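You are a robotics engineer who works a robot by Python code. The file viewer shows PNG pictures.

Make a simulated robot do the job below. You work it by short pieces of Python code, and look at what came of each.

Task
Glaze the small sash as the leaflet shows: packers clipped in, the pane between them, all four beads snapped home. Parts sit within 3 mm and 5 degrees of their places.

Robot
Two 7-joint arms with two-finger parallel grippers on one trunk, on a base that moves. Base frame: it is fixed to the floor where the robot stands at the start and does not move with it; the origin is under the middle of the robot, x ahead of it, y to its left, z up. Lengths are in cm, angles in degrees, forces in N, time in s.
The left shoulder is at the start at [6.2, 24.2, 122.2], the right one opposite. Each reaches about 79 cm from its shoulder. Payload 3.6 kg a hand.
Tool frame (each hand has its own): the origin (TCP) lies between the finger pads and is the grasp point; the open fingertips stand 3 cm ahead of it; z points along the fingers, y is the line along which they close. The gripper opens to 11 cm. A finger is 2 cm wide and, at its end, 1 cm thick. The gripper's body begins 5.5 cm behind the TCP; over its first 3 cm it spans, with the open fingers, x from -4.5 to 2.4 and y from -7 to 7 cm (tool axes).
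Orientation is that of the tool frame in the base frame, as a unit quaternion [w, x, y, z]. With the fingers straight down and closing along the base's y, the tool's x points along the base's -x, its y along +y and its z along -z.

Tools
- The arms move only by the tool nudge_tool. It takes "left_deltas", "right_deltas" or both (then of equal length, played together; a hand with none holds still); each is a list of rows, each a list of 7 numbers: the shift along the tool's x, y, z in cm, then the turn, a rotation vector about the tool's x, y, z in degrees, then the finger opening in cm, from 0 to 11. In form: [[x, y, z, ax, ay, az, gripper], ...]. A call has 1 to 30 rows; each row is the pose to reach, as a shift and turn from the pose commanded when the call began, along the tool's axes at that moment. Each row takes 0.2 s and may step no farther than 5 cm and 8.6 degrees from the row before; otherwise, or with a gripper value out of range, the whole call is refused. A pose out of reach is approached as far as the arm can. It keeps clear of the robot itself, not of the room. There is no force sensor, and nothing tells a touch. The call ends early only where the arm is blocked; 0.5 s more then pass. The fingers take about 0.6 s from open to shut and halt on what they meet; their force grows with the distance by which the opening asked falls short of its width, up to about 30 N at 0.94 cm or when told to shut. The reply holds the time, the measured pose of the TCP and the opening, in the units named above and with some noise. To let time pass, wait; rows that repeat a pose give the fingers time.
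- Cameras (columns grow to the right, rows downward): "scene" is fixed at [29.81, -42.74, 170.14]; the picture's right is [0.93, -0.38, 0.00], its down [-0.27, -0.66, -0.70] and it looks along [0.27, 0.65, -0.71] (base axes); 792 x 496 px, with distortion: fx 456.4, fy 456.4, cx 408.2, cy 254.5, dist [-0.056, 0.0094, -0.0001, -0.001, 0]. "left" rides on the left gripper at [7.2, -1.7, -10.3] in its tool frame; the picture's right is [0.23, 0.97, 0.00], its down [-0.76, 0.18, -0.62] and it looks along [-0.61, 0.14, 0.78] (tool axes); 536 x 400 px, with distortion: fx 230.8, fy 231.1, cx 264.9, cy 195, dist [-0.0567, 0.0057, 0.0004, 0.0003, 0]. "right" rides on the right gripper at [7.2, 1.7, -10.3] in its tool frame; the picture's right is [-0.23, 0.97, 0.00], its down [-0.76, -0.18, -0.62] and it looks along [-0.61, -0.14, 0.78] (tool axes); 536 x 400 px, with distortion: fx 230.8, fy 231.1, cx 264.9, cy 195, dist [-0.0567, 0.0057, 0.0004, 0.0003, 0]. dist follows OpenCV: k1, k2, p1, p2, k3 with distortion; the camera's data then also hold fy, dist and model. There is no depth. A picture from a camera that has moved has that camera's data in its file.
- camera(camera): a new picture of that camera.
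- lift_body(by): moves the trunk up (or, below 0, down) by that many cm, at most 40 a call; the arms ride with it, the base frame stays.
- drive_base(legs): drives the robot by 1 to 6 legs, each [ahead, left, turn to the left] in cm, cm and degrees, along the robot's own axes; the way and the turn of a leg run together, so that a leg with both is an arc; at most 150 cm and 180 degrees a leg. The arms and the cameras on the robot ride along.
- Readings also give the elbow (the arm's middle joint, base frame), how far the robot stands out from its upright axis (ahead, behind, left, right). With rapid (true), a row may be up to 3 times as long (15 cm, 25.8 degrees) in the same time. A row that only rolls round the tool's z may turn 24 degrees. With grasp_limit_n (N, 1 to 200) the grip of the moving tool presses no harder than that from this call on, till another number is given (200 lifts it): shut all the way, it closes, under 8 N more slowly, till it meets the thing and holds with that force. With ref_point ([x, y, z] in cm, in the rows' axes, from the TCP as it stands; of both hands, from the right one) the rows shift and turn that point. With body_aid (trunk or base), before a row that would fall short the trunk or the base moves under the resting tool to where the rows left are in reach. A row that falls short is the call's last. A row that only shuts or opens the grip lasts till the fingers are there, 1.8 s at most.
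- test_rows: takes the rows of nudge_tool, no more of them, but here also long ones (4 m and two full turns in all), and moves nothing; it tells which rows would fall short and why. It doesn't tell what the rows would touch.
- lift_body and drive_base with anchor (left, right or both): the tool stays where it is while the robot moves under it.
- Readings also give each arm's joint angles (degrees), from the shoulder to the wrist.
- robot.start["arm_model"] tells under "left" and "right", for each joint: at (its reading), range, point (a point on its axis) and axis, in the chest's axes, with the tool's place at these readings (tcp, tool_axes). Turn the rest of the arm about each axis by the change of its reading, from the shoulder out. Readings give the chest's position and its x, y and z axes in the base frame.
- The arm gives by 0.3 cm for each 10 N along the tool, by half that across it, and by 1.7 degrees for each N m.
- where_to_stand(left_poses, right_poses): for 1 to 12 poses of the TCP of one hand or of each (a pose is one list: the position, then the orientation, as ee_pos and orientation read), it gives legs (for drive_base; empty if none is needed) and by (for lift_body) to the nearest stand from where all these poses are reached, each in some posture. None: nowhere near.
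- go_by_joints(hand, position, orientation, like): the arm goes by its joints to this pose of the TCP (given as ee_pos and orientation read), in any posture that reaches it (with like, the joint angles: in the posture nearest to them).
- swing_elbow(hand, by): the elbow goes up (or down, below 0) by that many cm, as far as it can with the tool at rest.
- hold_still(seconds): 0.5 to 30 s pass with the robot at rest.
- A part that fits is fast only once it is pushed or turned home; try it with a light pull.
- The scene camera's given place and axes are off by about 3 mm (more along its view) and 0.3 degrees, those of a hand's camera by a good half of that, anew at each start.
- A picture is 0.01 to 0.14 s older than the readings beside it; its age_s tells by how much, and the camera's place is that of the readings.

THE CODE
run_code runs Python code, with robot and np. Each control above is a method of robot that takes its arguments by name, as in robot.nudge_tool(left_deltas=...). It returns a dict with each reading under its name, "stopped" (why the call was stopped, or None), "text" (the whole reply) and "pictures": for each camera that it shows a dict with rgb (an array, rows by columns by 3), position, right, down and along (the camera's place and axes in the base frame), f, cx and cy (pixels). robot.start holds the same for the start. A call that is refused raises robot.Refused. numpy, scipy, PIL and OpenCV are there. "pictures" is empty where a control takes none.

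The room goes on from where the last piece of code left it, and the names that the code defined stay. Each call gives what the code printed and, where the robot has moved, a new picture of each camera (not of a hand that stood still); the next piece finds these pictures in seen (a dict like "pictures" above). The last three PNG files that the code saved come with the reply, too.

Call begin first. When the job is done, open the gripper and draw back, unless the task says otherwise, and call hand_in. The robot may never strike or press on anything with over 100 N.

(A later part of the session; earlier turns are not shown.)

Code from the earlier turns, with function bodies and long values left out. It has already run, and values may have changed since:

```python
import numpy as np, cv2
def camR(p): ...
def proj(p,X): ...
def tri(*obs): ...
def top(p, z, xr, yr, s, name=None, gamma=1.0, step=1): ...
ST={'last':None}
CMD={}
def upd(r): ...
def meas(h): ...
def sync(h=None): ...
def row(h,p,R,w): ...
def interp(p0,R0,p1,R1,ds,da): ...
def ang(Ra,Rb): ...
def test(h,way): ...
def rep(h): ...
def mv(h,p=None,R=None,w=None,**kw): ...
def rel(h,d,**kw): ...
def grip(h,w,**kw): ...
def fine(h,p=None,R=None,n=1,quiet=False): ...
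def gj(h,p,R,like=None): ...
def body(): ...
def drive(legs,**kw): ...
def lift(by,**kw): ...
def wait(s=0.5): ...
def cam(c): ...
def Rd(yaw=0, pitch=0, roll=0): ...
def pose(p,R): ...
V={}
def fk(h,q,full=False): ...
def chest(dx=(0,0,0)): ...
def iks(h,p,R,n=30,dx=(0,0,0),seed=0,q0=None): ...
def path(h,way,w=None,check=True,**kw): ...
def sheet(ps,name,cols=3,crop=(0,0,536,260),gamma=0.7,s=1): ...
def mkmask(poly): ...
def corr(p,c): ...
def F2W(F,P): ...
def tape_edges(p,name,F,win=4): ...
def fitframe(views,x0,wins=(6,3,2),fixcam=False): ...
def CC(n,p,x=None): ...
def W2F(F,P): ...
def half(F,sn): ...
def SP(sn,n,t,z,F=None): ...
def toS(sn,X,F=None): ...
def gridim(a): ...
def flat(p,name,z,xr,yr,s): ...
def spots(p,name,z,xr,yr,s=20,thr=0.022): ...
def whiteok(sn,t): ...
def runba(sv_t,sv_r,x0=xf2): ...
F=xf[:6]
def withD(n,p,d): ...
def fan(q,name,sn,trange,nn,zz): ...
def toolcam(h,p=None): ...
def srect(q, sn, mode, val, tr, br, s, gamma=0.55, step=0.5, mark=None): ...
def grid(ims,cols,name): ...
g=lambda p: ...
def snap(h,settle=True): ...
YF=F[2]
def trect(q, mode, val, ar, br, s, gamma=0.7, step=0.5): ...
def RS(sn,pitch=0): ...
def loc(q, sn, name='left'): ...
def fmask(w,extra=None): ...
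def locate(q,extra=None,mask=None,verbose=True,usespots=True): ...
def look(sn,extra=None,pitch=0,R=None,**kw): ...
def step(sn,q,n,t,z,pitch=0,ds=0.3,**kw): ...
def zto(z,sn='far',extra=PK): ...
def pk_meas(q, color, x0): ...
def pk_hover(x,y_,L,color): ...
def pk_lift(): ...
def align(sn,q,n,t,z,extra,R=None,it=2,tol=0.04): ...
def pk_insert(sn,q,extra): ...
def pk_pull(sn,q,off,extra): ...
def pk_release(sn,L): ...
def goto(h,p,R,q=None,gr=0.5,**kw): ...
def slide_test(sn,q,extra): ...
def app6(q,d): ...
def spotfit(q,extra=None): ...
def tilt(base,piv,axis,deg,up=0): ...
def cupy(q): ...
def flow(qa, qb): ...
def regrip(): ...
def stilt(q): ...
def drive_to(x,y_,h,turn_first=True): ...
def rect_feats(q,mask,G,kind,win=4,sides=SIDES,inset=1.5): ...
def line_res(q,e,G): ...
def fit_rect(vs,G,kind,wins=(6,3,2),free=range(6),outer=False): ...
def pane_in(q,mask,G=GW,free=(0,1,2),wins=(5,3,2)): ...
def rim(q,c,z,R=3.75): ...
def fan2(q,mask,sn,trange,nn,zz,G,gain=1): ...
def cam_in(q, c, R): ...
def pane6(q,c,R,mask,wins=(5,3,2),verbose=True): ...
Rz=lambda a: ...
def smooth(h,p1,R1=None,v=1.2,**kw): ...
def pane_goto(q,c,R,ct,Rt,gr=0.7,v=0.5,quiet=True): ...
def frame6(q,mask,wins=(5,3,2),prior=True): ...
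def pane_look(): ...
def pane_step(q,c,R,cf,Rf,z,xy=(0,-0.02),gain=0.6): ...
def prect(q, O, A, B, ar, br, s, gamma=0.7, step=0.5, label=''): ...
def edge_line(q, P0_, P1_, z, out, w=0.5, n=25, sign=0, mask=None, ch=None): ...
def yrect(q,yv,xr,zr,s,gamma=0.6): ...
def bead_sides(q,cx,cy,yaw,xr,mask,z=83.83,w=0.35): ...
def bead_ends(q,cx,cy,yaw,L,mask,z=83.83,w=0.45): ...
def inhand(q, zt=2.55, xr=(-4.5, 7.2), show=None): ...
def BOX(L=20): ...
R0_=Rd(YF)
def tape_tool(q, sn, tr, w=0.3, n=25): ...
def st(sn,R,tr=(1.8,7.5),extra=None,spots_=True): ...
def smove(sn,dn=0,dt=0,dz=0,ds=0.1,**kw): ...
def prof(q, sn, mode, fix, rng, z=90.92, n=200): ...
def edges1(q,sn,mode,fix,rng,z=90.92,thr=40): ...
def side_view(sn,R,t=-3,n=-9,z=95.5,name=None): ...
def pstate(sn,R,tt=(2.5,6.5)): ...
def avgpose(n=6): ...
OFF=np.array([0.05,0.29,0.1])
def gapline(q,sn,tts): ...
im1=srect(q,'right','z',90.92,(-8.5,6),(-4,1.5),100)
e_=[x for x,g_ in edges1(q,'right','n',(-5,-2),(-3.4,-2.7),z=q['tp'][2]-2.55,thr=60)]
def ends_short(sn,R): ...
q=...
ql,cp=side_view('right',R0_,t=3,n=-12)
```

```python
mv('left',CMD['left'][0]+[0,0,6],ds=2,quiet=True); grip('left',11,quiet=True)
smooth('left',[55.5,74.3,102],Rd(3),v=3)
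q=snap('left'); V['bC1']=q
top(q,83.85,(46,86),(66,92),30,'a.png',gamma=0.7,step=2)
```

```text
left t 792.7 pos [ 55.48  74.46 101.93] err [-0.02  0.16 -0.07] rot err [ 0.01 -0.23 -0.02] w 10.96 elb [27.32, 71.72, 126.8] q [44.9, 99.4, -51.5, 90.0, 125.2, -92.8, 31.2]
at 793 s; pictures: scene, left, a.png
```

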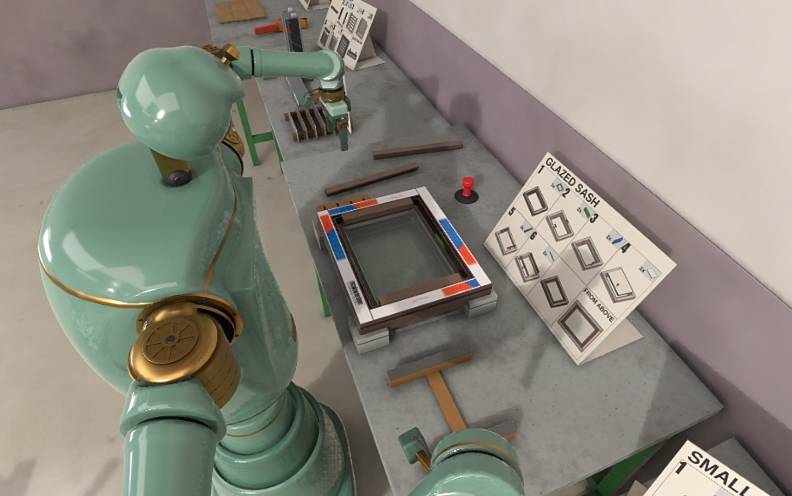

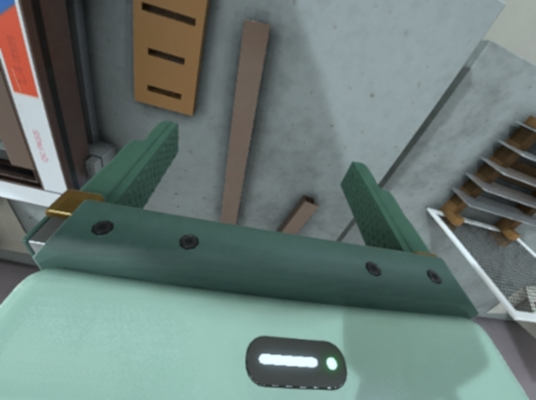

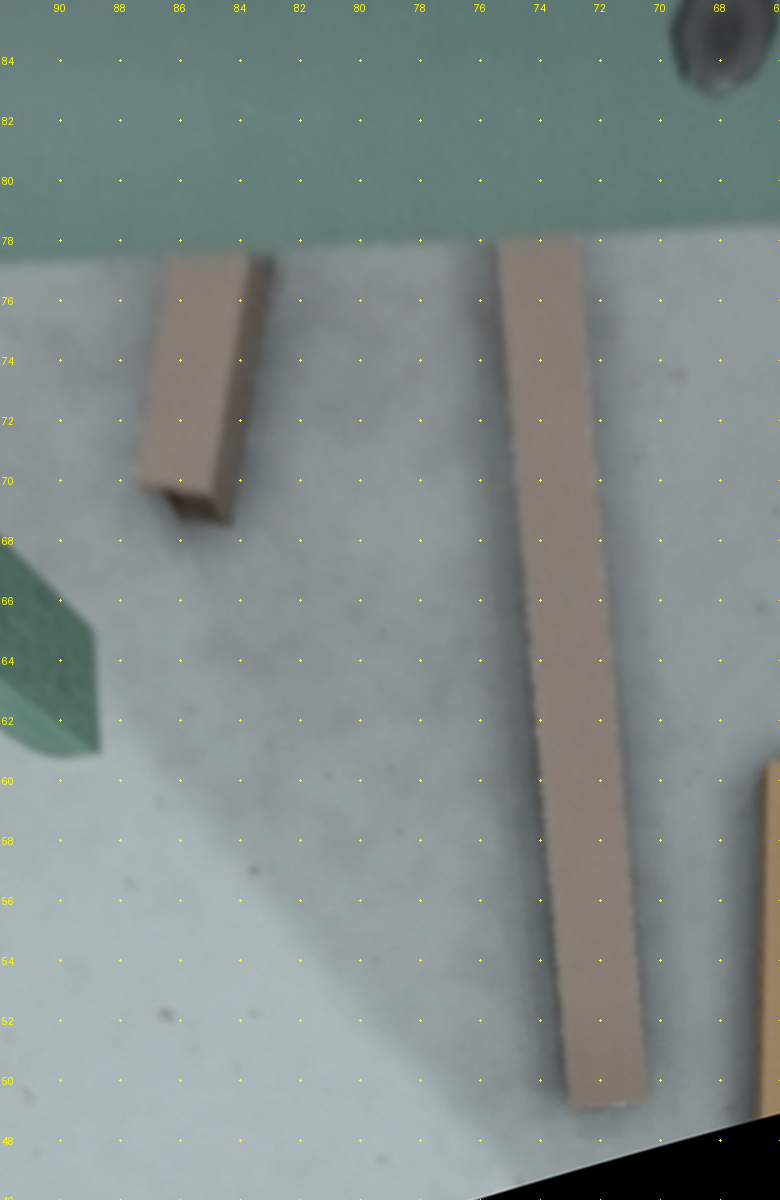

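```python
cx,cy,yw=65.05,73.05,4.55; RC=Rd(yw); T_=Rz(yw)[:,0]; N_=Rz(yw)[:,1]; mk=fmask(11)
def overb(s,z,lat=1.58): return np.array([cx,cy,z])+T_*s+N_*lat
ims=[]
for s_,z_ in ((-11.5,92),(-8.8,90),(0,90),(12,90),(19,92)):
    t=test('left',[(overb(s_,z_),RC)])
    if not t.startswith('every'): print('skip',s_); continue
    mv('left',overb(s_,z_),RC,ds=2.5,quiet=True); q=snap('left')
    print(s_,q['tp']-q['cmd'][0],bead_ends(q,cx,cy,yw,31.8,mk,z=83.85)); bead_sides(q,cx,cy,yw,(-15.5,15.5),mk,z=83.85)
    if s_<-5: ims.append(prect(q,[cx,cy,83.85],-N_,T_,(-3,3),(-18,-13),90))
    if s_>5: ims.append(prect(q,[cx,cy,83.85],-N_,T_,(-3,3),(13,18),90))
grid(ims,2,'a.png')
```

```text
-11.5 [0.02 0.15 0.15] [-16.15    nan]
side 1 n 22 range -15.5 -0.9 dyaw 0.24 off 1.340 sd 0.019
side -1 n 22 range -15.5 -1.6 dyaw 0.20 off -1.310 sd 0.025
-8.8 [0.01 0.14 0.12] [-15.97    nan]
side 1 n 24 range -15.5 -0.3 dyaw 0.40 off 1.335 sd 0.023
side -1 n 23 range -15.5 -0.3 dyaw 0.18 off -1.348 sd 0.014
0 [-0.05  0.01  0.07] [nan nan]
side 1 n 25 range -7.9 8.5 dyaw 0.33 off 1.307 sd 0.018
side -1 n 24 range -7.3 8.5 dyaw 0.33 off -1.323 sd 0.013
skip 12
skip 19
at 798 s; pictures: scene, left, a.png
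```

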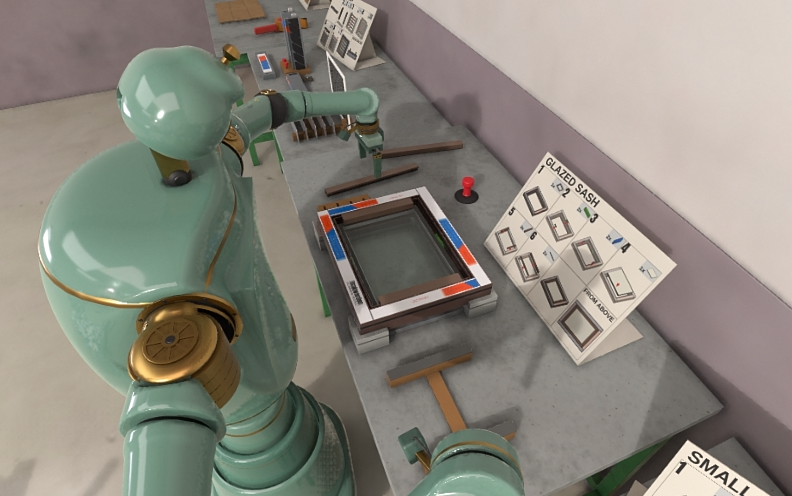

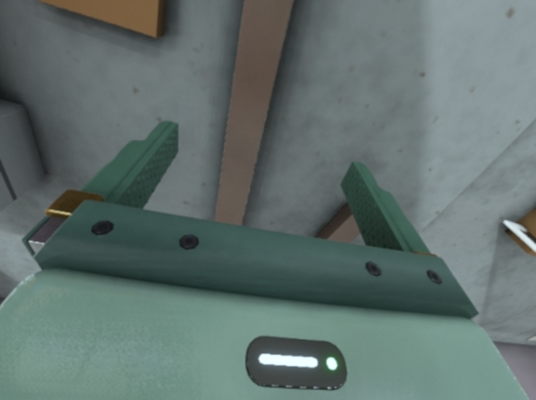

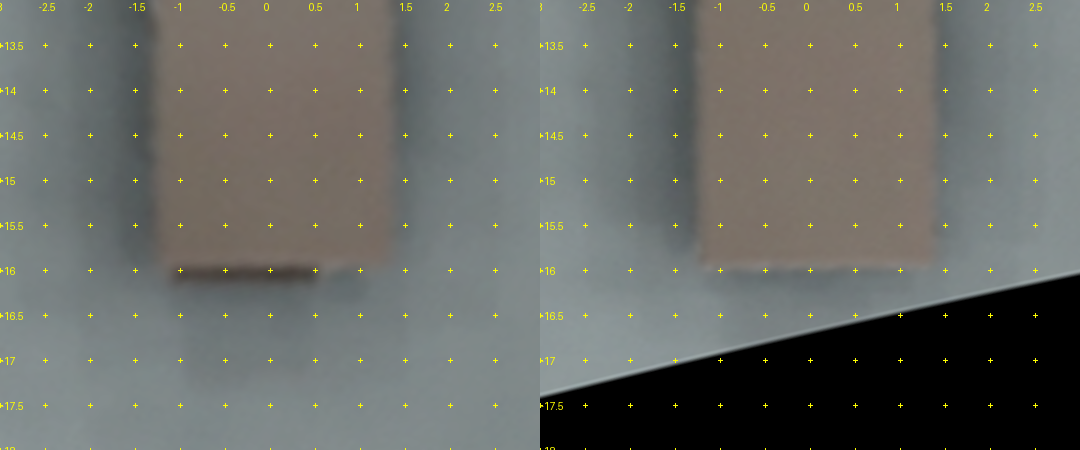

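```python
yw=4.85; RC=Rd(yw); T_=Rz(yw)[:,0]; N_=Rz(yw)[:,1]
for k,w_ in (('bA3',11),('bA8',11),('bA9',4.2),('bA7',4.0)):
    print(k,V[k]['position'],bead_ends(V[k],cx,cy,yw,31.8,fmask(w_),z=83.85))
mv('left',overb(6,94),RC,ds=2.5); q=snap('left')
print(q['tp']-q['cmd'][0],bead_ends(q,cx,cy,yw,31.8,mk,z=83.85)); bead_sides(q,cx,cy,yw,(-15.5,15.5),mk,z=83.85)
Rn=Rd(YF-90)
print(test('left',[(overb(0,86.3,0),RC),(overb(0,103,0),RC),(np.array([55,50,103]),Rd(-45)),(np.array([50,36,102]),Rn),(SP('near',-1.7,0,93),Rn),(SP('far',-1.7,0,100),Rn),(SP('far',-1.7,0,93),Rn)]))
print(test('right',[(np.array([47,0,108]),Rd(-75)),(np.array([45.5,13.5,100]),Rn),(np.array([45.5,13.5,95]),Rn),(np.array([68,13.5,95]),Rn)]))
```

```text
bA3 [ 79.01  65.78 101.03] [  nan 15.93]
bA8 [ 74.95  63.03 109.14] [  nan 15.86]
bA9 [ 72.56  61.17 102.11] [  nan 15.83]
bA7 [81.67 64.15 97.75] [  nan 15.92]
left t 799.4 pos [71.11 75.2  94.07] err [0.22 0.07 0.07] rot err [-0.   -0.   -0.15] w 10.96 elb [45.84, 61.93, 116.51] q [72.2, 53.8, -53.6, 26.7, 100.9, -102.5, 14.1]
[0.14 0.11 0.1 ] [  nan 16.02]
side 1 n 26 range -1.6 15.5 dyaw -0.22 off 1.333 sd 0.020
side -1 n 25 range -0.9 15.5 dyaw -0.17 off -1.308 sd 0.020
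every row is in reach
every row is in reach
at 800 s; pictures: scene, left
```

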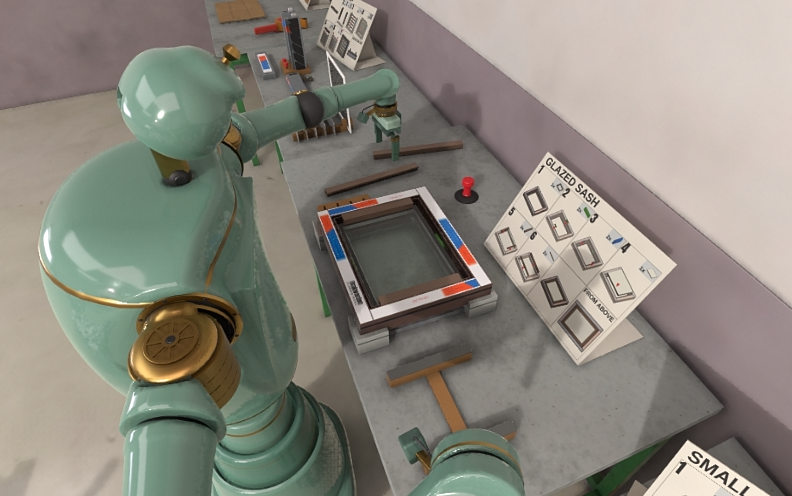

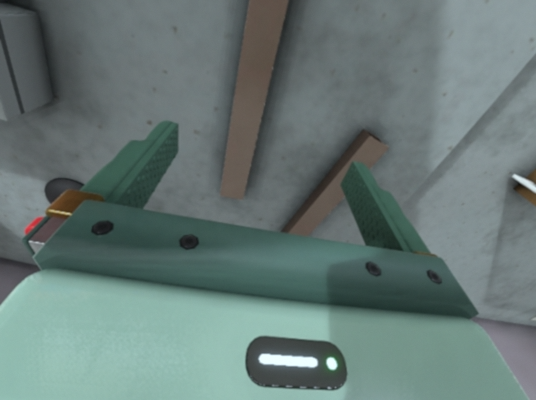

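```python
yw=4.78; RC=Rd(yw); T_=Rz(yw)[:,0]; N_=Rz(yw)[:,1]
o_=np.array([0.0,0.04,0.07])
mv('left',overb(0,90,0)-o_,RC,ds=2,quiet=True); grip('left',4.4,quiet=True); mk=fmask(4.4)
mv('left',overb(0,87.8,0)-o_,RC,ds=1); q=snap('left'); s_=bead_sides(q,cx,cy,yw,(-9.5,9.5),mk,z=83.85)
assert len(s_)==2 and abs(s_[0][1]-1.32)<0.25
mv('left',overb(0,86.36,0)-o_,RC,ds=0.4); q=snap('left'); ap=avgpose(4); print(q['tp'],ap,(ap-[cx,cy,0])@Rz(yw)); inhand(q)
```

```text
left t 802.8 pos [65.15 73.06 87.69] err [ 0.1   0.05 -0.04] rot err [ 0.11  0.   -0.08] w 4.39 elb [37.78, 66.86, 114.42] q [49.4, 67.7, -52.5, 57.6, 106.5, -90.3, 25.0]
side 1 n 36 range -7.9 6.4 dyaw 0.01 off 1.362 sd 0.015
side -1 n 35 range -7.6 6.4 dyaw -0.05 off -1.263 sd 0.010
left t 804.5 pos [65.2  73.09 86.32] err [0.15 0.08 0.03] rot err [ 0.11  0.   -0.08] w 4.39 elb [38.13, 66.84, 114.11] q [50.3, 66.6, -56.0, 55.2, 106.5, -87.0, 22.9]
[65.13 73.1  86.33] [65.2  73.08 86.33] [ 0.15  0.02 86.33]
side 1 y at x=0 1.348 at x=7 1.333 slope deg -0.13 sd 0.014
side -1 y at x=0 -1.311 at x=7 -1.306 slope deg 0.04 sd 0.013
at 807 s; pictures: scene, left
```

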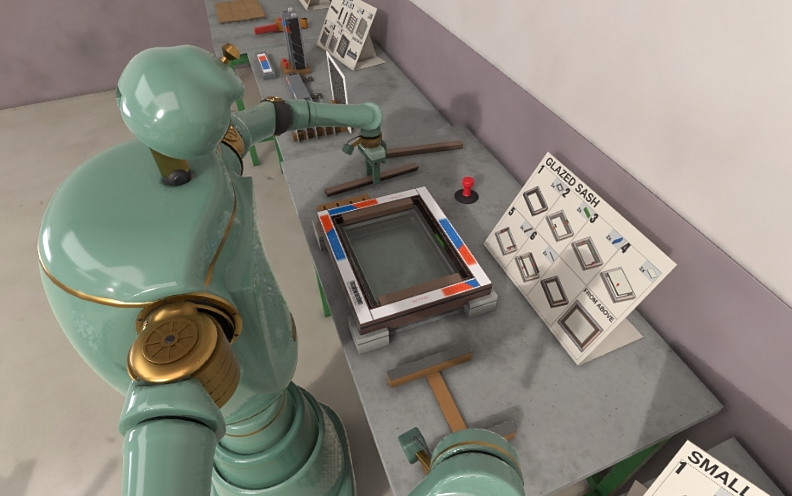

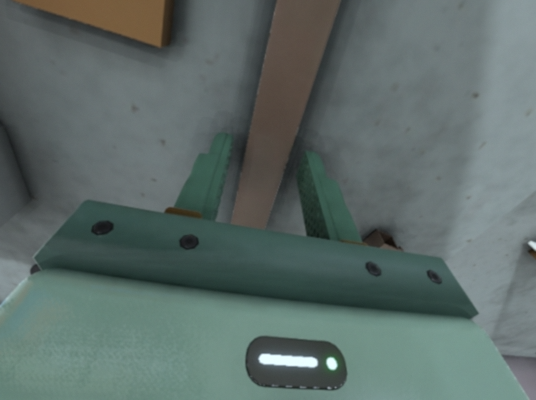

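```python
grip('left',3.1,quiet=True); grip('left',0,grasp_limit_n=25); wait(0.8)
assert ST['last']['left_width']>2.3
mv('left',CMD['left'][0]+[0,0,2],ds=0.5); q=snap('left'); inhand(q)
smooth('left',overb(0,101,0),RC,v=1.8)
smooth('left',[60,50,102],Rd(-45),v=2.2)
smooth('left',[54,42,101],Rn,v=2.2)
BB=BOX(32)
q=snap('left'); c,R=frame6(q,fmask(q['w'],BB)); print(c,q['tp']-q['cmd'][0]); inhand(q)
```

```text
left t 808.2 pos [65.05 73.04 86.37] err [0.   0.03 0.08] rot err [ 0.11  0.   -0.08] w 2.55 elb [38.5, 67.0, 114.06] q [50.3, 66.5, -56.0, 55.1, 106.5, -87.0, 22.9]
left t 810.1 pos [65.   73.09 88.48] err [-0.05  0.08  0.19] rot err [0.11 0.12 0.03] w 2.55 elb [37.55, 67.39, 115.08] q [51.3, 68.8, -55.5, 58.3, 107.8, -89.8, 25.3]
side 1 y at x=0 1.368 at x=7 1.401 slope deg 0.27 sd 0.018
side -1 y at x=0 -1.253 at x=7 -1.240 slope deg 0.10 sd 0.015
left t 813.2 pos [ 65.11  73.01 101.05] err [ 0.06 -0.04  0.05] rot err [-0.    0.11  0.03] w 2.55 elb [36.06, 69.03, 119.64] q [62.8, 75.9, -52.3, 68.3, 117.5, -112.3, 39.2]
left t 817.5 pos [ 59.91  50.07 101.93] err [-0.09  0.07 -0.07] rot err [-0.21  0.09 -0.18] w 2.55 elb [37.51, 67.97, 118.47] q [61.8, 72.8, -54.3, 112.8, 122.3, -118.4, 39.5]
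left t 821.5 pos [ 54.06  42.07 101.16] err [0.06 0.07 0.16] rot err [ 0.08  0.24 -0.04] w 2.55 elb [39.61, 66.63, 116.23] q [59.5, 67.2, -55.2, 129.2, 122.3, -122.6, 16.6]
frame d [-0.03  0.05  0.01  0.06 -0.01 -0.06] {'far': 52, 'near': 48, 'left': 31, 'right': 0} res 0.04
[58.46 34.33 90.93] [0.03 0.14 0.12]
side 1 y at x=0 1.426 at x=7 1.338 slope deg -0.72 sd 0.064
side -1 y at x=0 -1.212 at x=7 -1.258 slope deg -0.38 sd 0.070
at 822 s; pictures: scene, left
```

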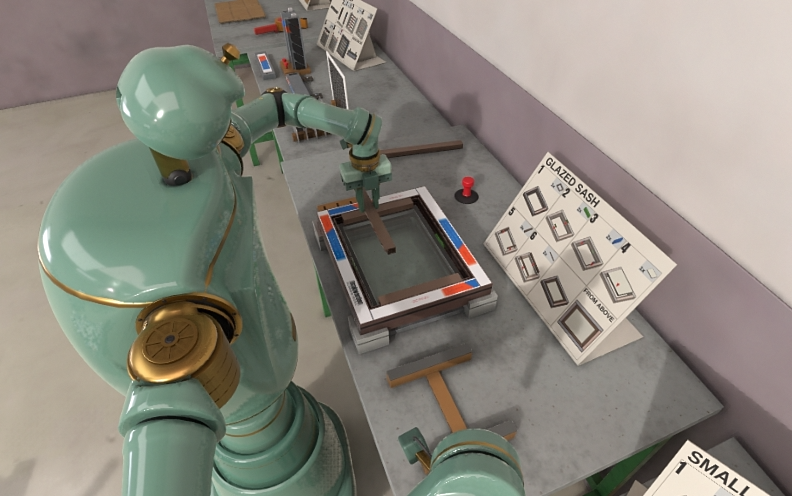

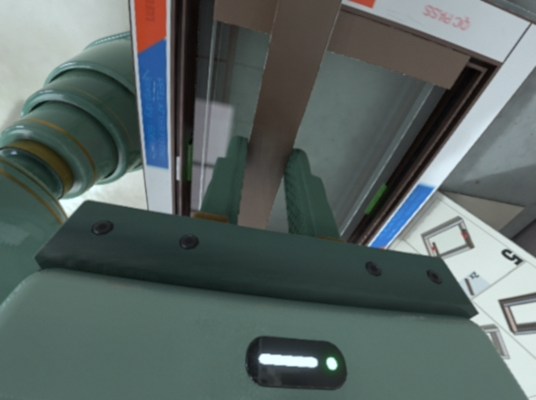

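```python
OFF=np.array([0.06,0.09,0.1])
smooth('left',SP('near',-1.55,0.13,99)-OFF,Rn,v=1.5)
smooth('left',SP('near',-1.55,0.13,96.2)-OFF,Rn,v=0.8)
q=st('near',Rn,tr=(-7,-1.8)); gapline(q,'near',((-7,-6),(-3,-2)))
print(CMD['right'])
smooth('right',[47,-8,108],Rd(-75),v=3)
smooth('right',[45.6,8,102],Rn,v=2.5)
print(CC('right',cam('right'))['position'])
```

```text
left t 824.5 pos [47.08 34.36 98.9 ] err [0.05 0.13 0.  ] rot err [0.08 0.24 0.04] w 2.55 elb [43.48, 62.69, 113.17] q [62.4, 56.1, -67.0, 141.4, 118.3, -125.2, 41.3]
left t 826.0 pos [47.06 34.29 96.2 ] err [0.03 0.06 0.1 ] rot err [ 0.16  0.16 -0.04] w 2.55 elb [42.62, 62.51, 111.63] q [56.8, 55.7, -67.2, 139.8, 110.7, -122.8, 37.7]
tape n at t=0 -0.063 mean -0.063 slope 0.00 deg sd 0.006
  cmd [-1.49  0.22 96.1 ] kin [-1.56  0.1  96.22] vis [-1.56  0.1  96.17] [ 0.12  0.12 -0.06] w 2.55
    (-7, -6) [(-3.007, 174), (-2.911, -354), (-0.279, -546), (-0.047, 763)]
    (-3, -2) [(-2.905, -344), (-0.271, -410), (-0.047, 629)]
(array([ 39.49, -33.62, 111.9 ]), array([[-0.46,  0.89,  0.  ],
       [ 0.89,  0.46,  0.  ],
       [ 0.  ,  0.  , -1.  ]]))
right t 830.0 pos [ 47.08  -7.83 108.01] err [0.08 0.17 0.01] rot err [-0.02  0.16  0.11] w 10.99 elb [33.61, -33.12, 122.41] q [89.8, 53.5, -76.0, 129.3, -129.7, 123.3, -80.5]
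right t 832.7 pos [ 45.61   8.03 101.94] err [ 0.01  0.03 -0.06] rot err [-0.08  0.08 -0.12] w 10.99 elb [43.56, -20.56, 116.07] q [80.9, 22.9, -80.6, 125.0, -143.8, 125.6, -41.3]
[ 47.53  15.53 112.05]
at 833 s; pictures: scene, right, left
```

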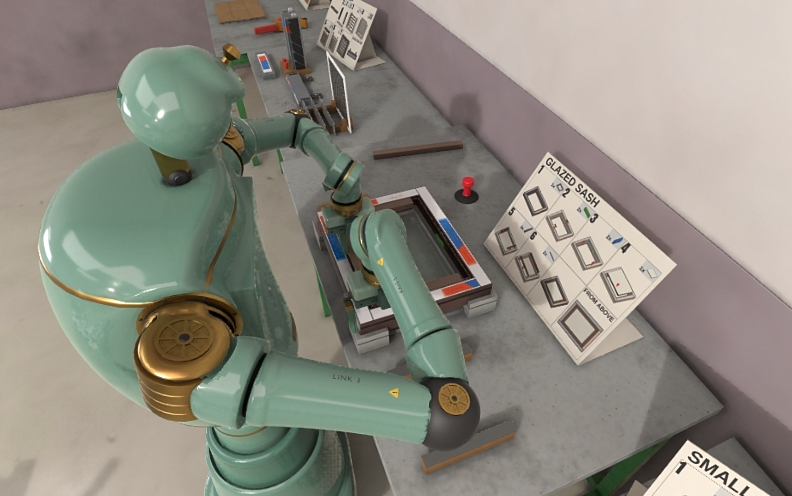

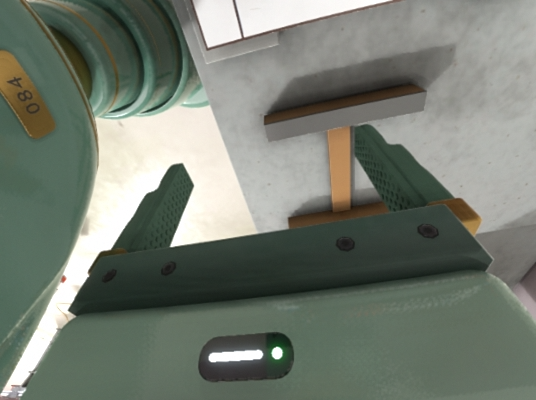

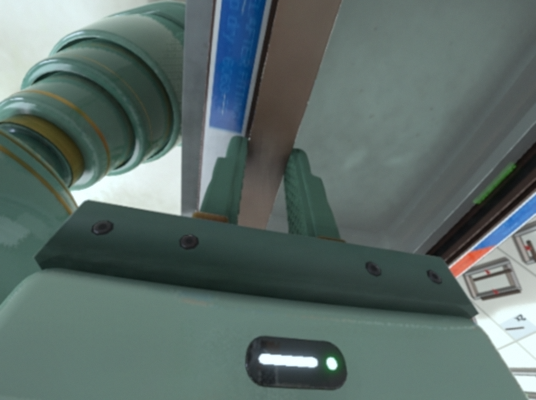

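```python
Ro=Rd(YF-90,-12)
smooth('right',[45.2,13.3,95.3],Ro,v=1.2)
def rsnap():
    wait(); p=cam('right'); return CC('right',p)
def rfix(qr,sn='near',sg=1):
    # shift the right camera so that the tape edges at the corner fall on their lines
    qr=dict(qr)
    for it in range(2):
        en=[e for e in edges1(qr,sn,'n',(sg*15.2,sg*16.6),(-0.6,0.6),thr=200) if e[1]>0]; 
        et=[e for e in edges1(qr,sn,'t',(-5,-3.5),sorted((sg*16.3,sg*17.4)),thr=200) if e[1]*sg>0]
        dn=max(en,key=lambda e:abs(e[1]))[0]+0.015; dt=max(et,key=lambda e:abs(e[1]))[0]-sg*(F[5]-0.015)
        qr['position']=qr['position']-(SP(sn,dn,dt,0)-SP(sn,0,0,0))
    return qr
qr=rsnap(); print(toS('near',qr['position']))
grid([srect(qr,'near','z',90.92,(12,19),(-5.5,1.5),110),srect(qr,'near','z',93.62,(12,19),(-5.5,1.5),110)],2,'a.png')
```

```text
right t 835.2 pos [45.24 13.27 95.34] err [ 0.04 -0.03  0.04] rot err [-0.31 -0.24  0.09] w 10.99 elb [41.66, -19.06, 109.2] q [67.8, 20.6, -82.0, 121.6, -149.2, 109.0, -35.6]
[ -1.78  15.99 106.83]
at 836 s; pictures: scene, right, a.png
```

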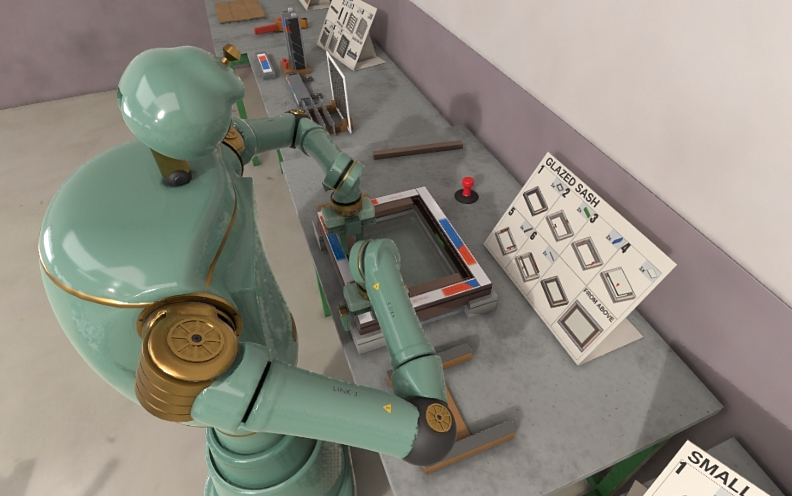

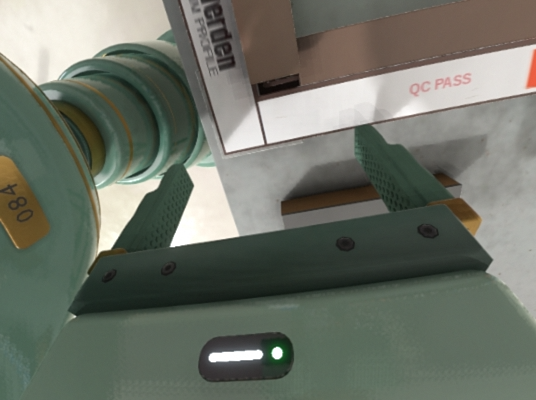

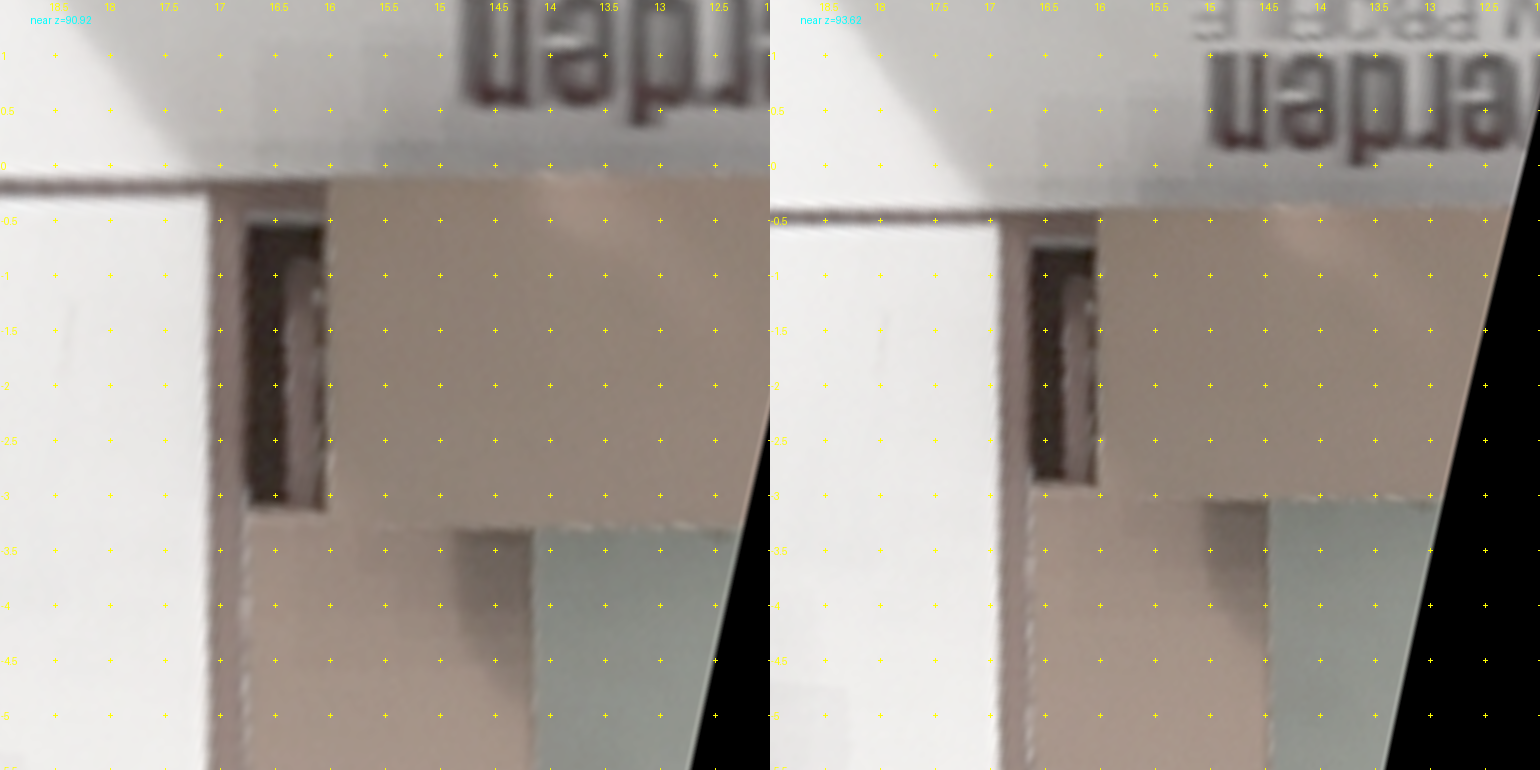

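```python
def rfix(qr,sn='near',sg=1):
    qr=dict(qr)
    for it in range(2):
        en=[e for e in edges1(qr,sn,'n',sorted((sg*16.1,sg*16.7)),(-0.5,0.5),thr=150) if e[1]>0]
        et=[e for e in edges1(qr,sn,'t',(-2.6,-1.2),sorted((sg*16.5,sg*17.4)),thr=200) if e[1]*sg>0]
        dn=max(en,key=lambda e:abs(e[1]))[0]+0.015; dt=max(et,key=lambda e:abs(e[1]))[0]-sg*(F[5]-0.015)
        qr['position']=qr['position']-(SP(sn,dn,dt,0)-SP(sn,0,0,0))
    return qr
def both(sn,R,tr=(-7,-1.8),tts=((-7,-6),(-3,-2)),sg=1,show=True):
    q=st(sn,R,tr=tr); gapline(q,sn,tts); zt=q['tp'][2]-2.53
    qr=rfix(CC('right',cam('right')),sn,sg)
    print('  R cam',toS(sn,qr['position']),'zt %.2f'%zt)
    print('   end t:',edges1(qr,sn,'t',(-2.6,-1.4),sorted((sg*15.4,sg*16.7)),z=zt,thr=80))
    print('   side n:',edges1(qr,sn,'n',sorted((sg*12.9,sg*13.7)),(-3.5,0.2),z=zt,thr=100))
    return q,qr,srect(qr,sn,'z',zt,sorted((sg*12.5,sg*17.5)),(-4,0.8),100)
q,qr,i1=both('near',Rn)
smove('near',0,0,-0.7,ds=0.2); q,qr,i2=both('near',Rn)
grid([i1,i2],2,'a.png')
```

```text
tape n at t=0 -0.079 mean -0.072 slope -0.09 deg sd 0.006
  cmd [-1.49  0.22 96.1 ] kin [-1.58  0.08 96.22] vis [-1.59  0.08 96.2 ] [ 0.23  0.04 -0.09] w 2.55
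    (-7, -6) [(-3.025, 207), (-2.932, -362), (-0.297, -635), (-0.06, 781)]
    (-3, -2) [(-2.929, -343), (-0.298, -414), (-0.06, 614)]
  R cam [ -1.68  15.78 106.83] zt 93.67
   end t: [(15.739, 110), (15.813, -891), (15.903, 287), (16.034, 218), (16.113, -814), (16.43, 525), (16.593, -163)]
   side n: [(-2.948, 329), (-0.24, -140), (-0.036, 108), (0.071, -194)]
tape n at t=0 -0.096 mean -0.096 slope 0.00 deg sd 0.006
  cmd [-1.49  0.22 95.4 ] kin [-1.52  0.09 95.41] vis [-1.59  0.06 95.42] [ 0.25 -0.02 -0.08] w 2.55
    (-7, -6) [(-3.028, 183), (-2.933, -350), (-0.302, -597), (-0.085, 715)]
    (-3, -2) [(-3.056, 100), (-2.931, -316), (-0.305, -379), (-0.085, 518)]
  R cam [ -1.68  15.77 106.83] zt 92.89
   end t: [(15.723, 145), (15.805, -870), (15.912, 226), (16.127, -565), (16.471, 489), (16.643, -141)]
   side n: [(-2.913, 265), (-0.269, -283), (-0.178, 143), (0.005, 116), (0.18, -200)]
at 838 s; pictures: scene, left, a.png
```

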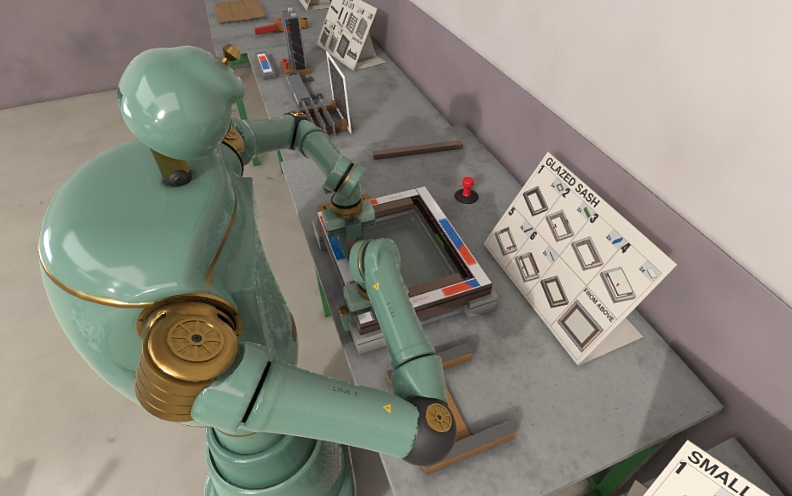

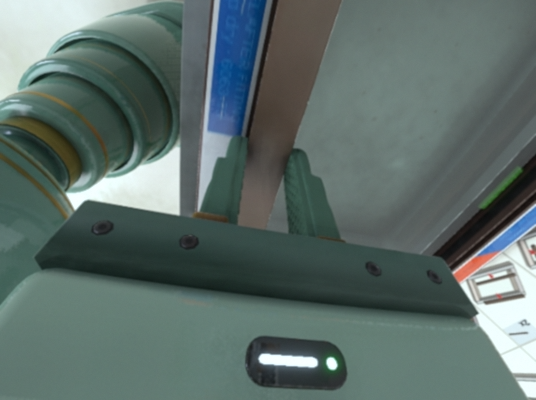

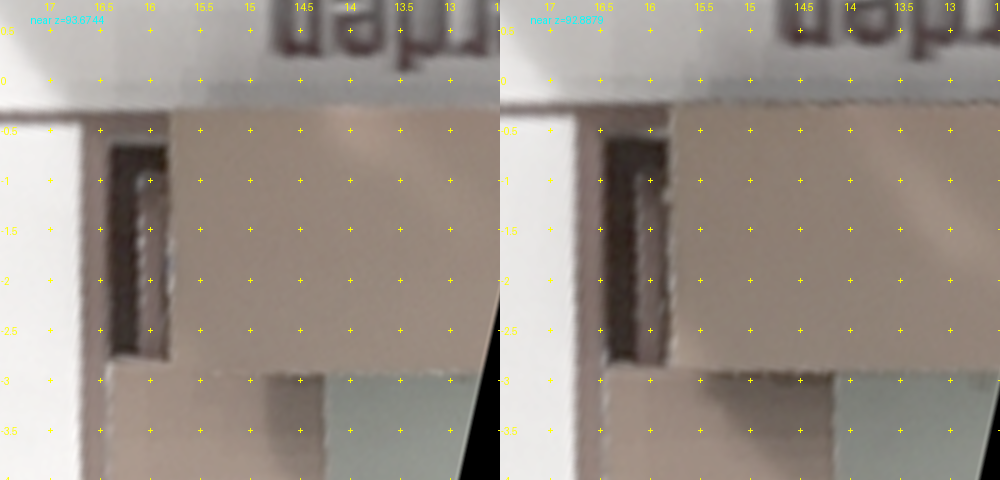

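```python
smove('near',0,0.05,-0.29,ds=0.1); q,qr,i1=both('near',Rn)
smove('near',-0.09,0,0,ds=0.05); q,qr,i2=both('near',Rn)
smove('near',-0.07,0,0,ds=0.05); q,qr,i3=both('near',Rn)
grid([i1,i2,i3],3,'a.png')
```

```text
tape n at t=0 -0.070 mean -0.069 slope -0.01 deg sd 0.006
  cmd [-1.49  0.27 95.11] kin [-1.5   0.11 95.2 ] vis [-1.52  0.08 95.23] [ 0.18  0.09 -0.04] w 2.55
    (-7, -6) [(-2.966, 190), (-2.873, -320), (-0.236, -592), (-0.055, 725)]
    (-3, -2) [(-2.864, -331), (-0.234, -415), (-0.051, 515)]
  R cam [ -1.68  15.77 106.83] zt 92.70
   end t: [(15.733, 140), (15.814, -911), (15.923, 229), (16.045, 111), (16.132, -562), (16.481, 490), (16.653, -148)]
   side n: [(-2.996, -116), (-2.882, 285), (-0.227, -143), (0.043, 122)]
tape n at t=0 -0.029 mean -0.038 slope 0.13 deg sd 0.005
  cmd [-1.58  0.27 95.11] kin [-1.69  0.15 95.14] vis [-1.63  0.12 95.19] [ 0.17  0.1  -0.05] w 2.55
    (-7, -6) [(-3.078, 211), (-2.984, -367), (-0.358, -677), (-0.039, 818)]
    (-3, -2) [(-2.978, -344), (-0.341, -470), (-0.036, 578)]
  R cam [ -1.68  15.77 106.83] zt 92.66
   end t: [(15.846, -830), (15.94, 146), (16.053, 233), (16.137, -686), (16.486, 543), (16.657, -152)]
   side n: [(-3.026, 259), (-0.333, -746), (-0.194, 631)]
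tape n at t=0 -0.033 mean -0.037 slope 0.06 deg sd 0.005
  cmd [-1.65  0.27 95.11] kin [-1.73  0.14 95.17] vis [-1.67  0.1  95.21] [ 0.15  0.05 -0.08] w 2.55
    (-7, -6) [(-3.118, 210), (-3.024, -387), (-0.395, -789), (-0.286, 204), (-0.041, 887)]
    (-3, -2) [(-3.151, 103), (-3.019, -364), (-0.387, -522), (-0.039, 612)]
  R cam [ -1.68  15.77 106.83] zt 92.68
   end t: [(15.834, -820), (15.925, 194), (16.052, 189), (16.135, -617), (16.486, 515), (16.655, -151)]
   side n: [(-3.083, 238), (-0.386, -709), (-0.201, 636)]
at 841 s; pictures: scene, a.png
```

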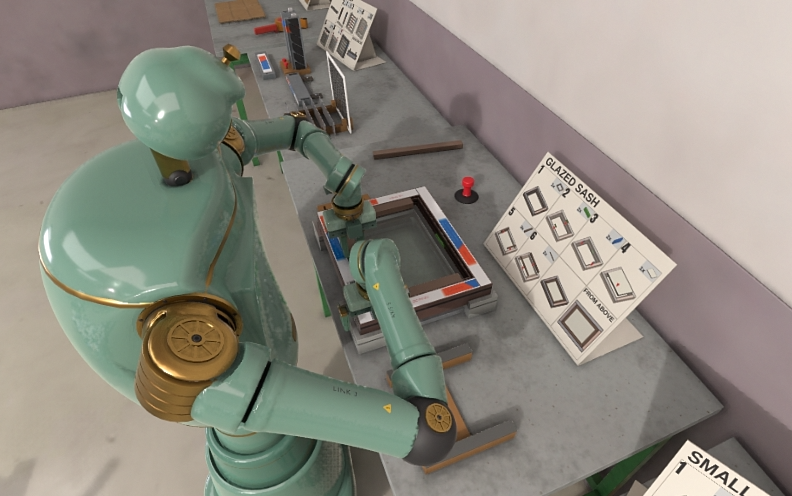

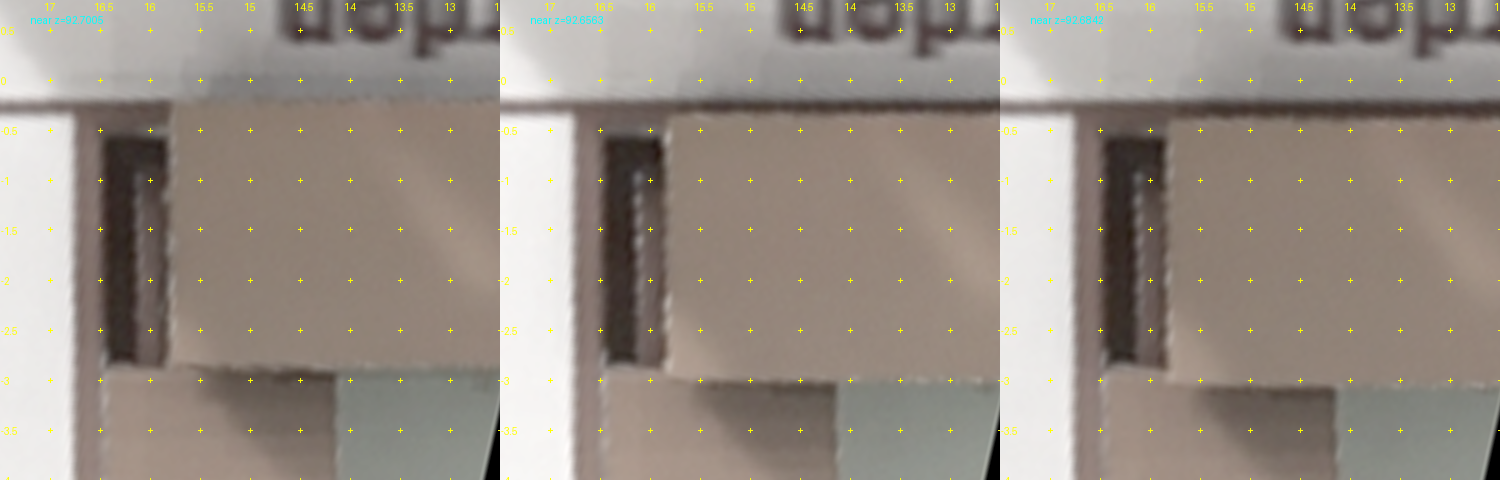

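```python
smove('near',0.06,0.01,0,ds=0.05); q,qr,i1=both('near',Rn); inhand(q)
smove('near',0,0,-0.3,ds=0.1); q,qr,i2=both('near',Rn); inhand(q)
grid([i1,i2],2,'a.png')
```

```text
tape n at t=0 -0.038 mean -0.049 slope 0.14 deg sd 0.005
  cmd [-1.59  0.28 95.11] kin [-1.54  0.16 95.21] vis [-1.59  0.14 95.27] [0.23 0.11 0.04] w 2.55
    (-7, -6) [(-3.05, 189), (-2.955, -359), (-0.329, -602), (-0.049, 754)]
    (-3, -2) [(-2.942, -320), (-0.309, -412), (-0.041, 552)]
  R cam [ -1.68  15.77 106.83] zt 92.74
   end t: [(15.813, 93), (15.892, -699), (16.051, 243), (16.135, -630), (16.481, 473), (16.651, -139)]
   side n: [(-2.973, 234), (-0.302, -679), (-0.197, 529)]
side 1 y at x=0 1.357 at x=7 1.393 slope deg 0.30 sd 0.015
side -1 y at x=0 -1.512 at x=7 -1.492 slope deg 0.17 sd 0.080
tape n at t=0 -0.046 mean -0.046 slope 0.01 deg sd 0.006
  cmd [-1.59  0.28 94.81] kin [-1.61  0.16 94.97] vis [-1.6   0.14 94.98] [ 0.13  0.14 -0.08] w 2.55
    (-7, -6) [(-3.042, 191), (-2.948, -346), (-0.321, -596), (-0.039, 761)]
    (-3, -2) [(-2.944, -316), (-0.312, -420), (-0.04, 531)]
  R cam [ -1.68  15.77 106.83] zt 92.45
   end t: [(15.761, 92), (15.845, -816), (15.941, 170), (16.056, 170), (16.14, -575), (16.502, 519), (16.67, -136)]
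   side n: [(-2.976, 253), (-0.294, -678), (-0.172, 559)]
side 1 y at x=0 1.357 at x=7 1.396 slope deg 0.32 sd 0.018
side -1 y at x=0 -1.495 at x=7 -1.495 slope deg -0.00 sd 0.085
at 844 s; pictures: scene, a.png
```

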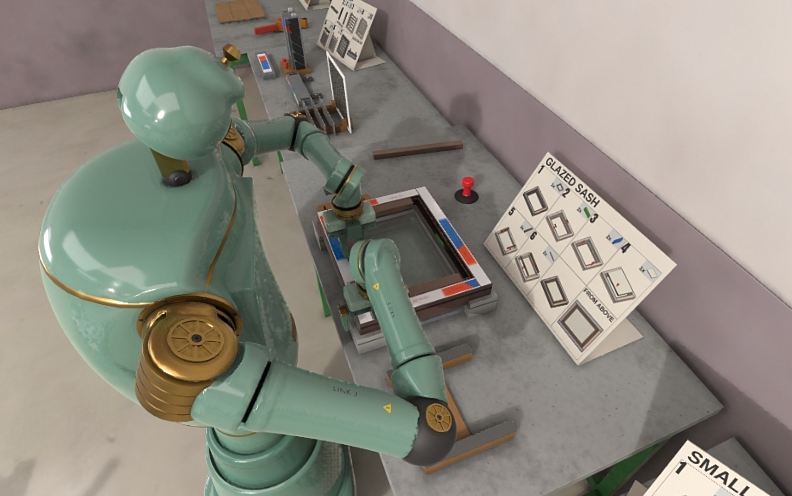

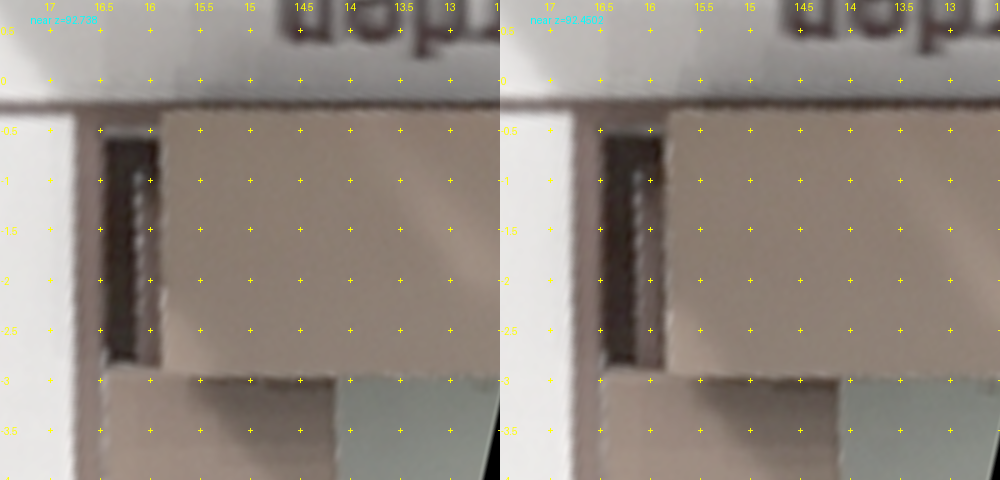

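```python
smove('near',-0.04,0.0,0.05,ds=0.05); q,qr,i1=both('near',Rn)
smove('near',0,0,-0.35,ds=0.1); q,qr,i2=both('near',Rn); inhand(q)
grid([i1,i2],2,'a.png')
```

```text
tape n at t=0 -0.044 mean -0.040 slope -0.06 deg sd 0.006
  cmd [-1.63  0.28 94.86] kin [-1.61  0.16 94.97] vis [-1.59  0.1  95.  ] [ 0.14  0.07 -0.03] w 2.55
    (-7, -6) [(-3.034, 208), (-2.941, -388), (-0.316, -633), (-0.035, 822)]
    (-3, -2) [(-2.934, -347), (-0.303, -452), (-0.03, 563)]
  R cam [ -1.68  15.77 106.83] zt 92.47
   end t: [(15.767, 119), (15.851, -810), (15.943, 139), (16.056, 224), (16.141, -632), (16.501, 532), (16.669, -137)]
   side n: [(-2.97, 257), (-0.294, -722), (-0.172, 598)]
tape n at t=0 -0.030 mean -0.033 slope 0.04 deg sd 0.005
  cmd [-1.63  0.28 94.51] kin [-1.63  0.24 94.66] vis [-1.62  0.12 94.65] [ 0.15  0.02 -0.07] w 2.55
    (-7, -6) [(-3.061, 143), (-2.97, -278), (-0.343, -637), (-0.03, 760)]
    (-3, -2) [(-3.089, 102), (-2.963, -330), (-0.335, -442), (-0.029, 542)]
  R cam [ -1.68  15.77 106.83] zt 92.12
   end t: [(15.875, -818), (16.047, 87), (16.152, -635), (16.517, 510)]
   side n: [(-3.007, 250), (-0.331, -675), (-0.142, 621), (0.088, 103)]
side 1 y at x=0 1.373 at x=7 1.390 slope deg 0.14 sd 0.020
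side -1 y at x=0 -1.361 at x=7 -1.499 slope deg -1.13 sd 0.138
at 846 s; pictures: scene, left, a.png
```

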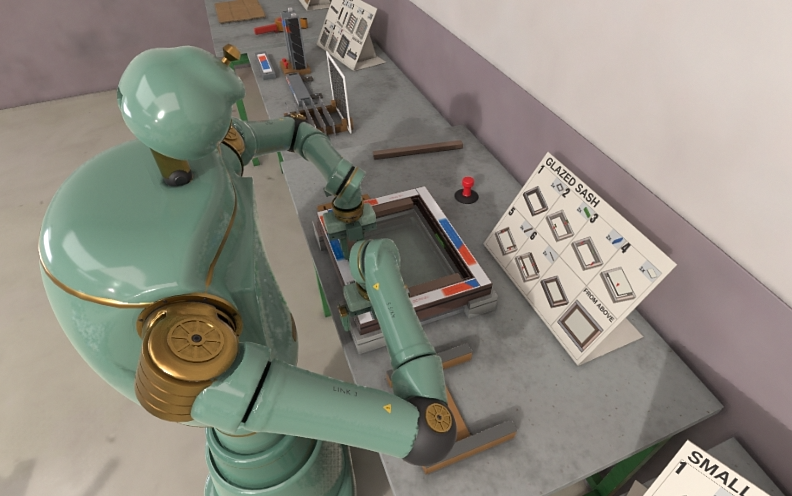

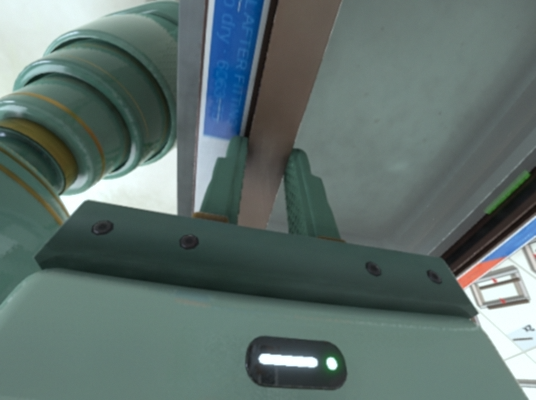

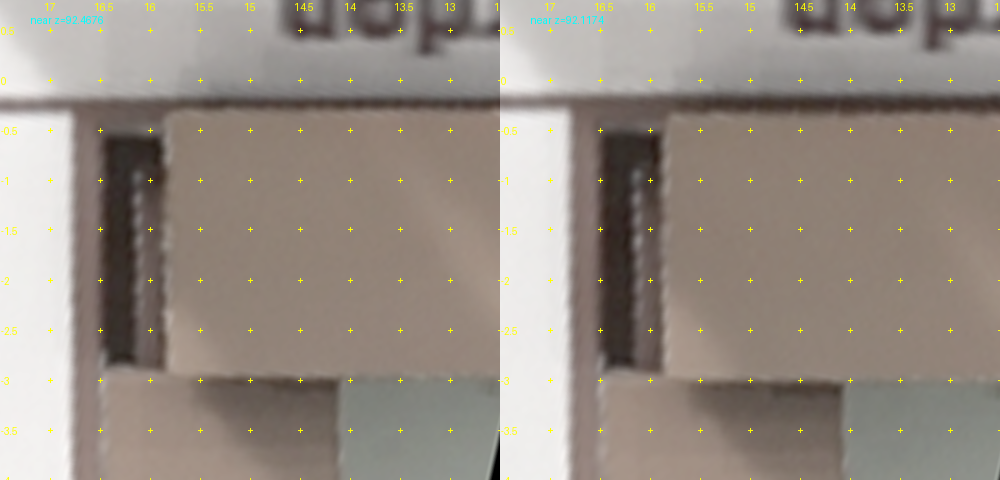

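```python
smove('near',-0.01,0,-0.3,ds=0.1); q,qr,i1=both('near',Rn)
smove('near',0,0,-0.28,ds=0.1); q,qr,i2=both('near',Rn); inhand(q)
grid([i1,i2],2,'a.png')
```

```text
tape n at t=0 -0.028 mean -0.031 slope 0.04 deg sd 0.006
  cmd [-1.64  0.28 94.21] kin [-1.68  0.24 94.34] vis [-1.64  0.13 94.32] [ 0.14  0.13 -0.03] w 2.55
    (-7, -6) [(-3.089, 114), (-2.996, -254), (-0.375, -594), (-0.034, 818)]
    (-3, -2) [(-3.104, 119), (-2.978, -339), (-0.363, -416), (-0.029, 600)]
  R cam [ -1.68  15.77 106.83] zt 91.79
   end t: [(15.784, 98), (15.873, -818), (16.051, 90), (16.16, -622), (16.533, 524)]
   side n: [(-3.02, 267), (-0.344, -658), (-0.103, 669)]
tape n at t=0 -0.037 mean -0.033 slope -0.05 deg sd 0.005
  cmd [-1.64  0.28 93.93] kin [-1.62  0.22 93.97] vis [-1.64  0.15 94.05] [ 0.16  0.11 -0.1 ] w 2.55
    (-7, -6) [(-3.088, 110), (-2.995, -266), (-0.372, -650), (-0.256, 115), (-0.031, 922)]
    (-3, -2) [(-3.109, 128), (-2.981, -387), (-0.369, -451), (-0.031, 710)]
  R cam [ -1.68  15.78 106.83] zt 91.52
   end t: [(15.869, -885), (15.972, 138), (16.072, 151), (16.162, -569), (16.546, 536)]
   side n: [(-3.022, 286), (-0.355, -643), (-0.075, 783)]
side 1 y at x=0 1.350 at x=7 1.395 slope deg 0.37 sd 0.013
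side -1 y at x=0 -1.452 at x=7 -1.303 slope deg 1.22 sd 0.150
at 849 s; pictures: scene, left, a.png
```

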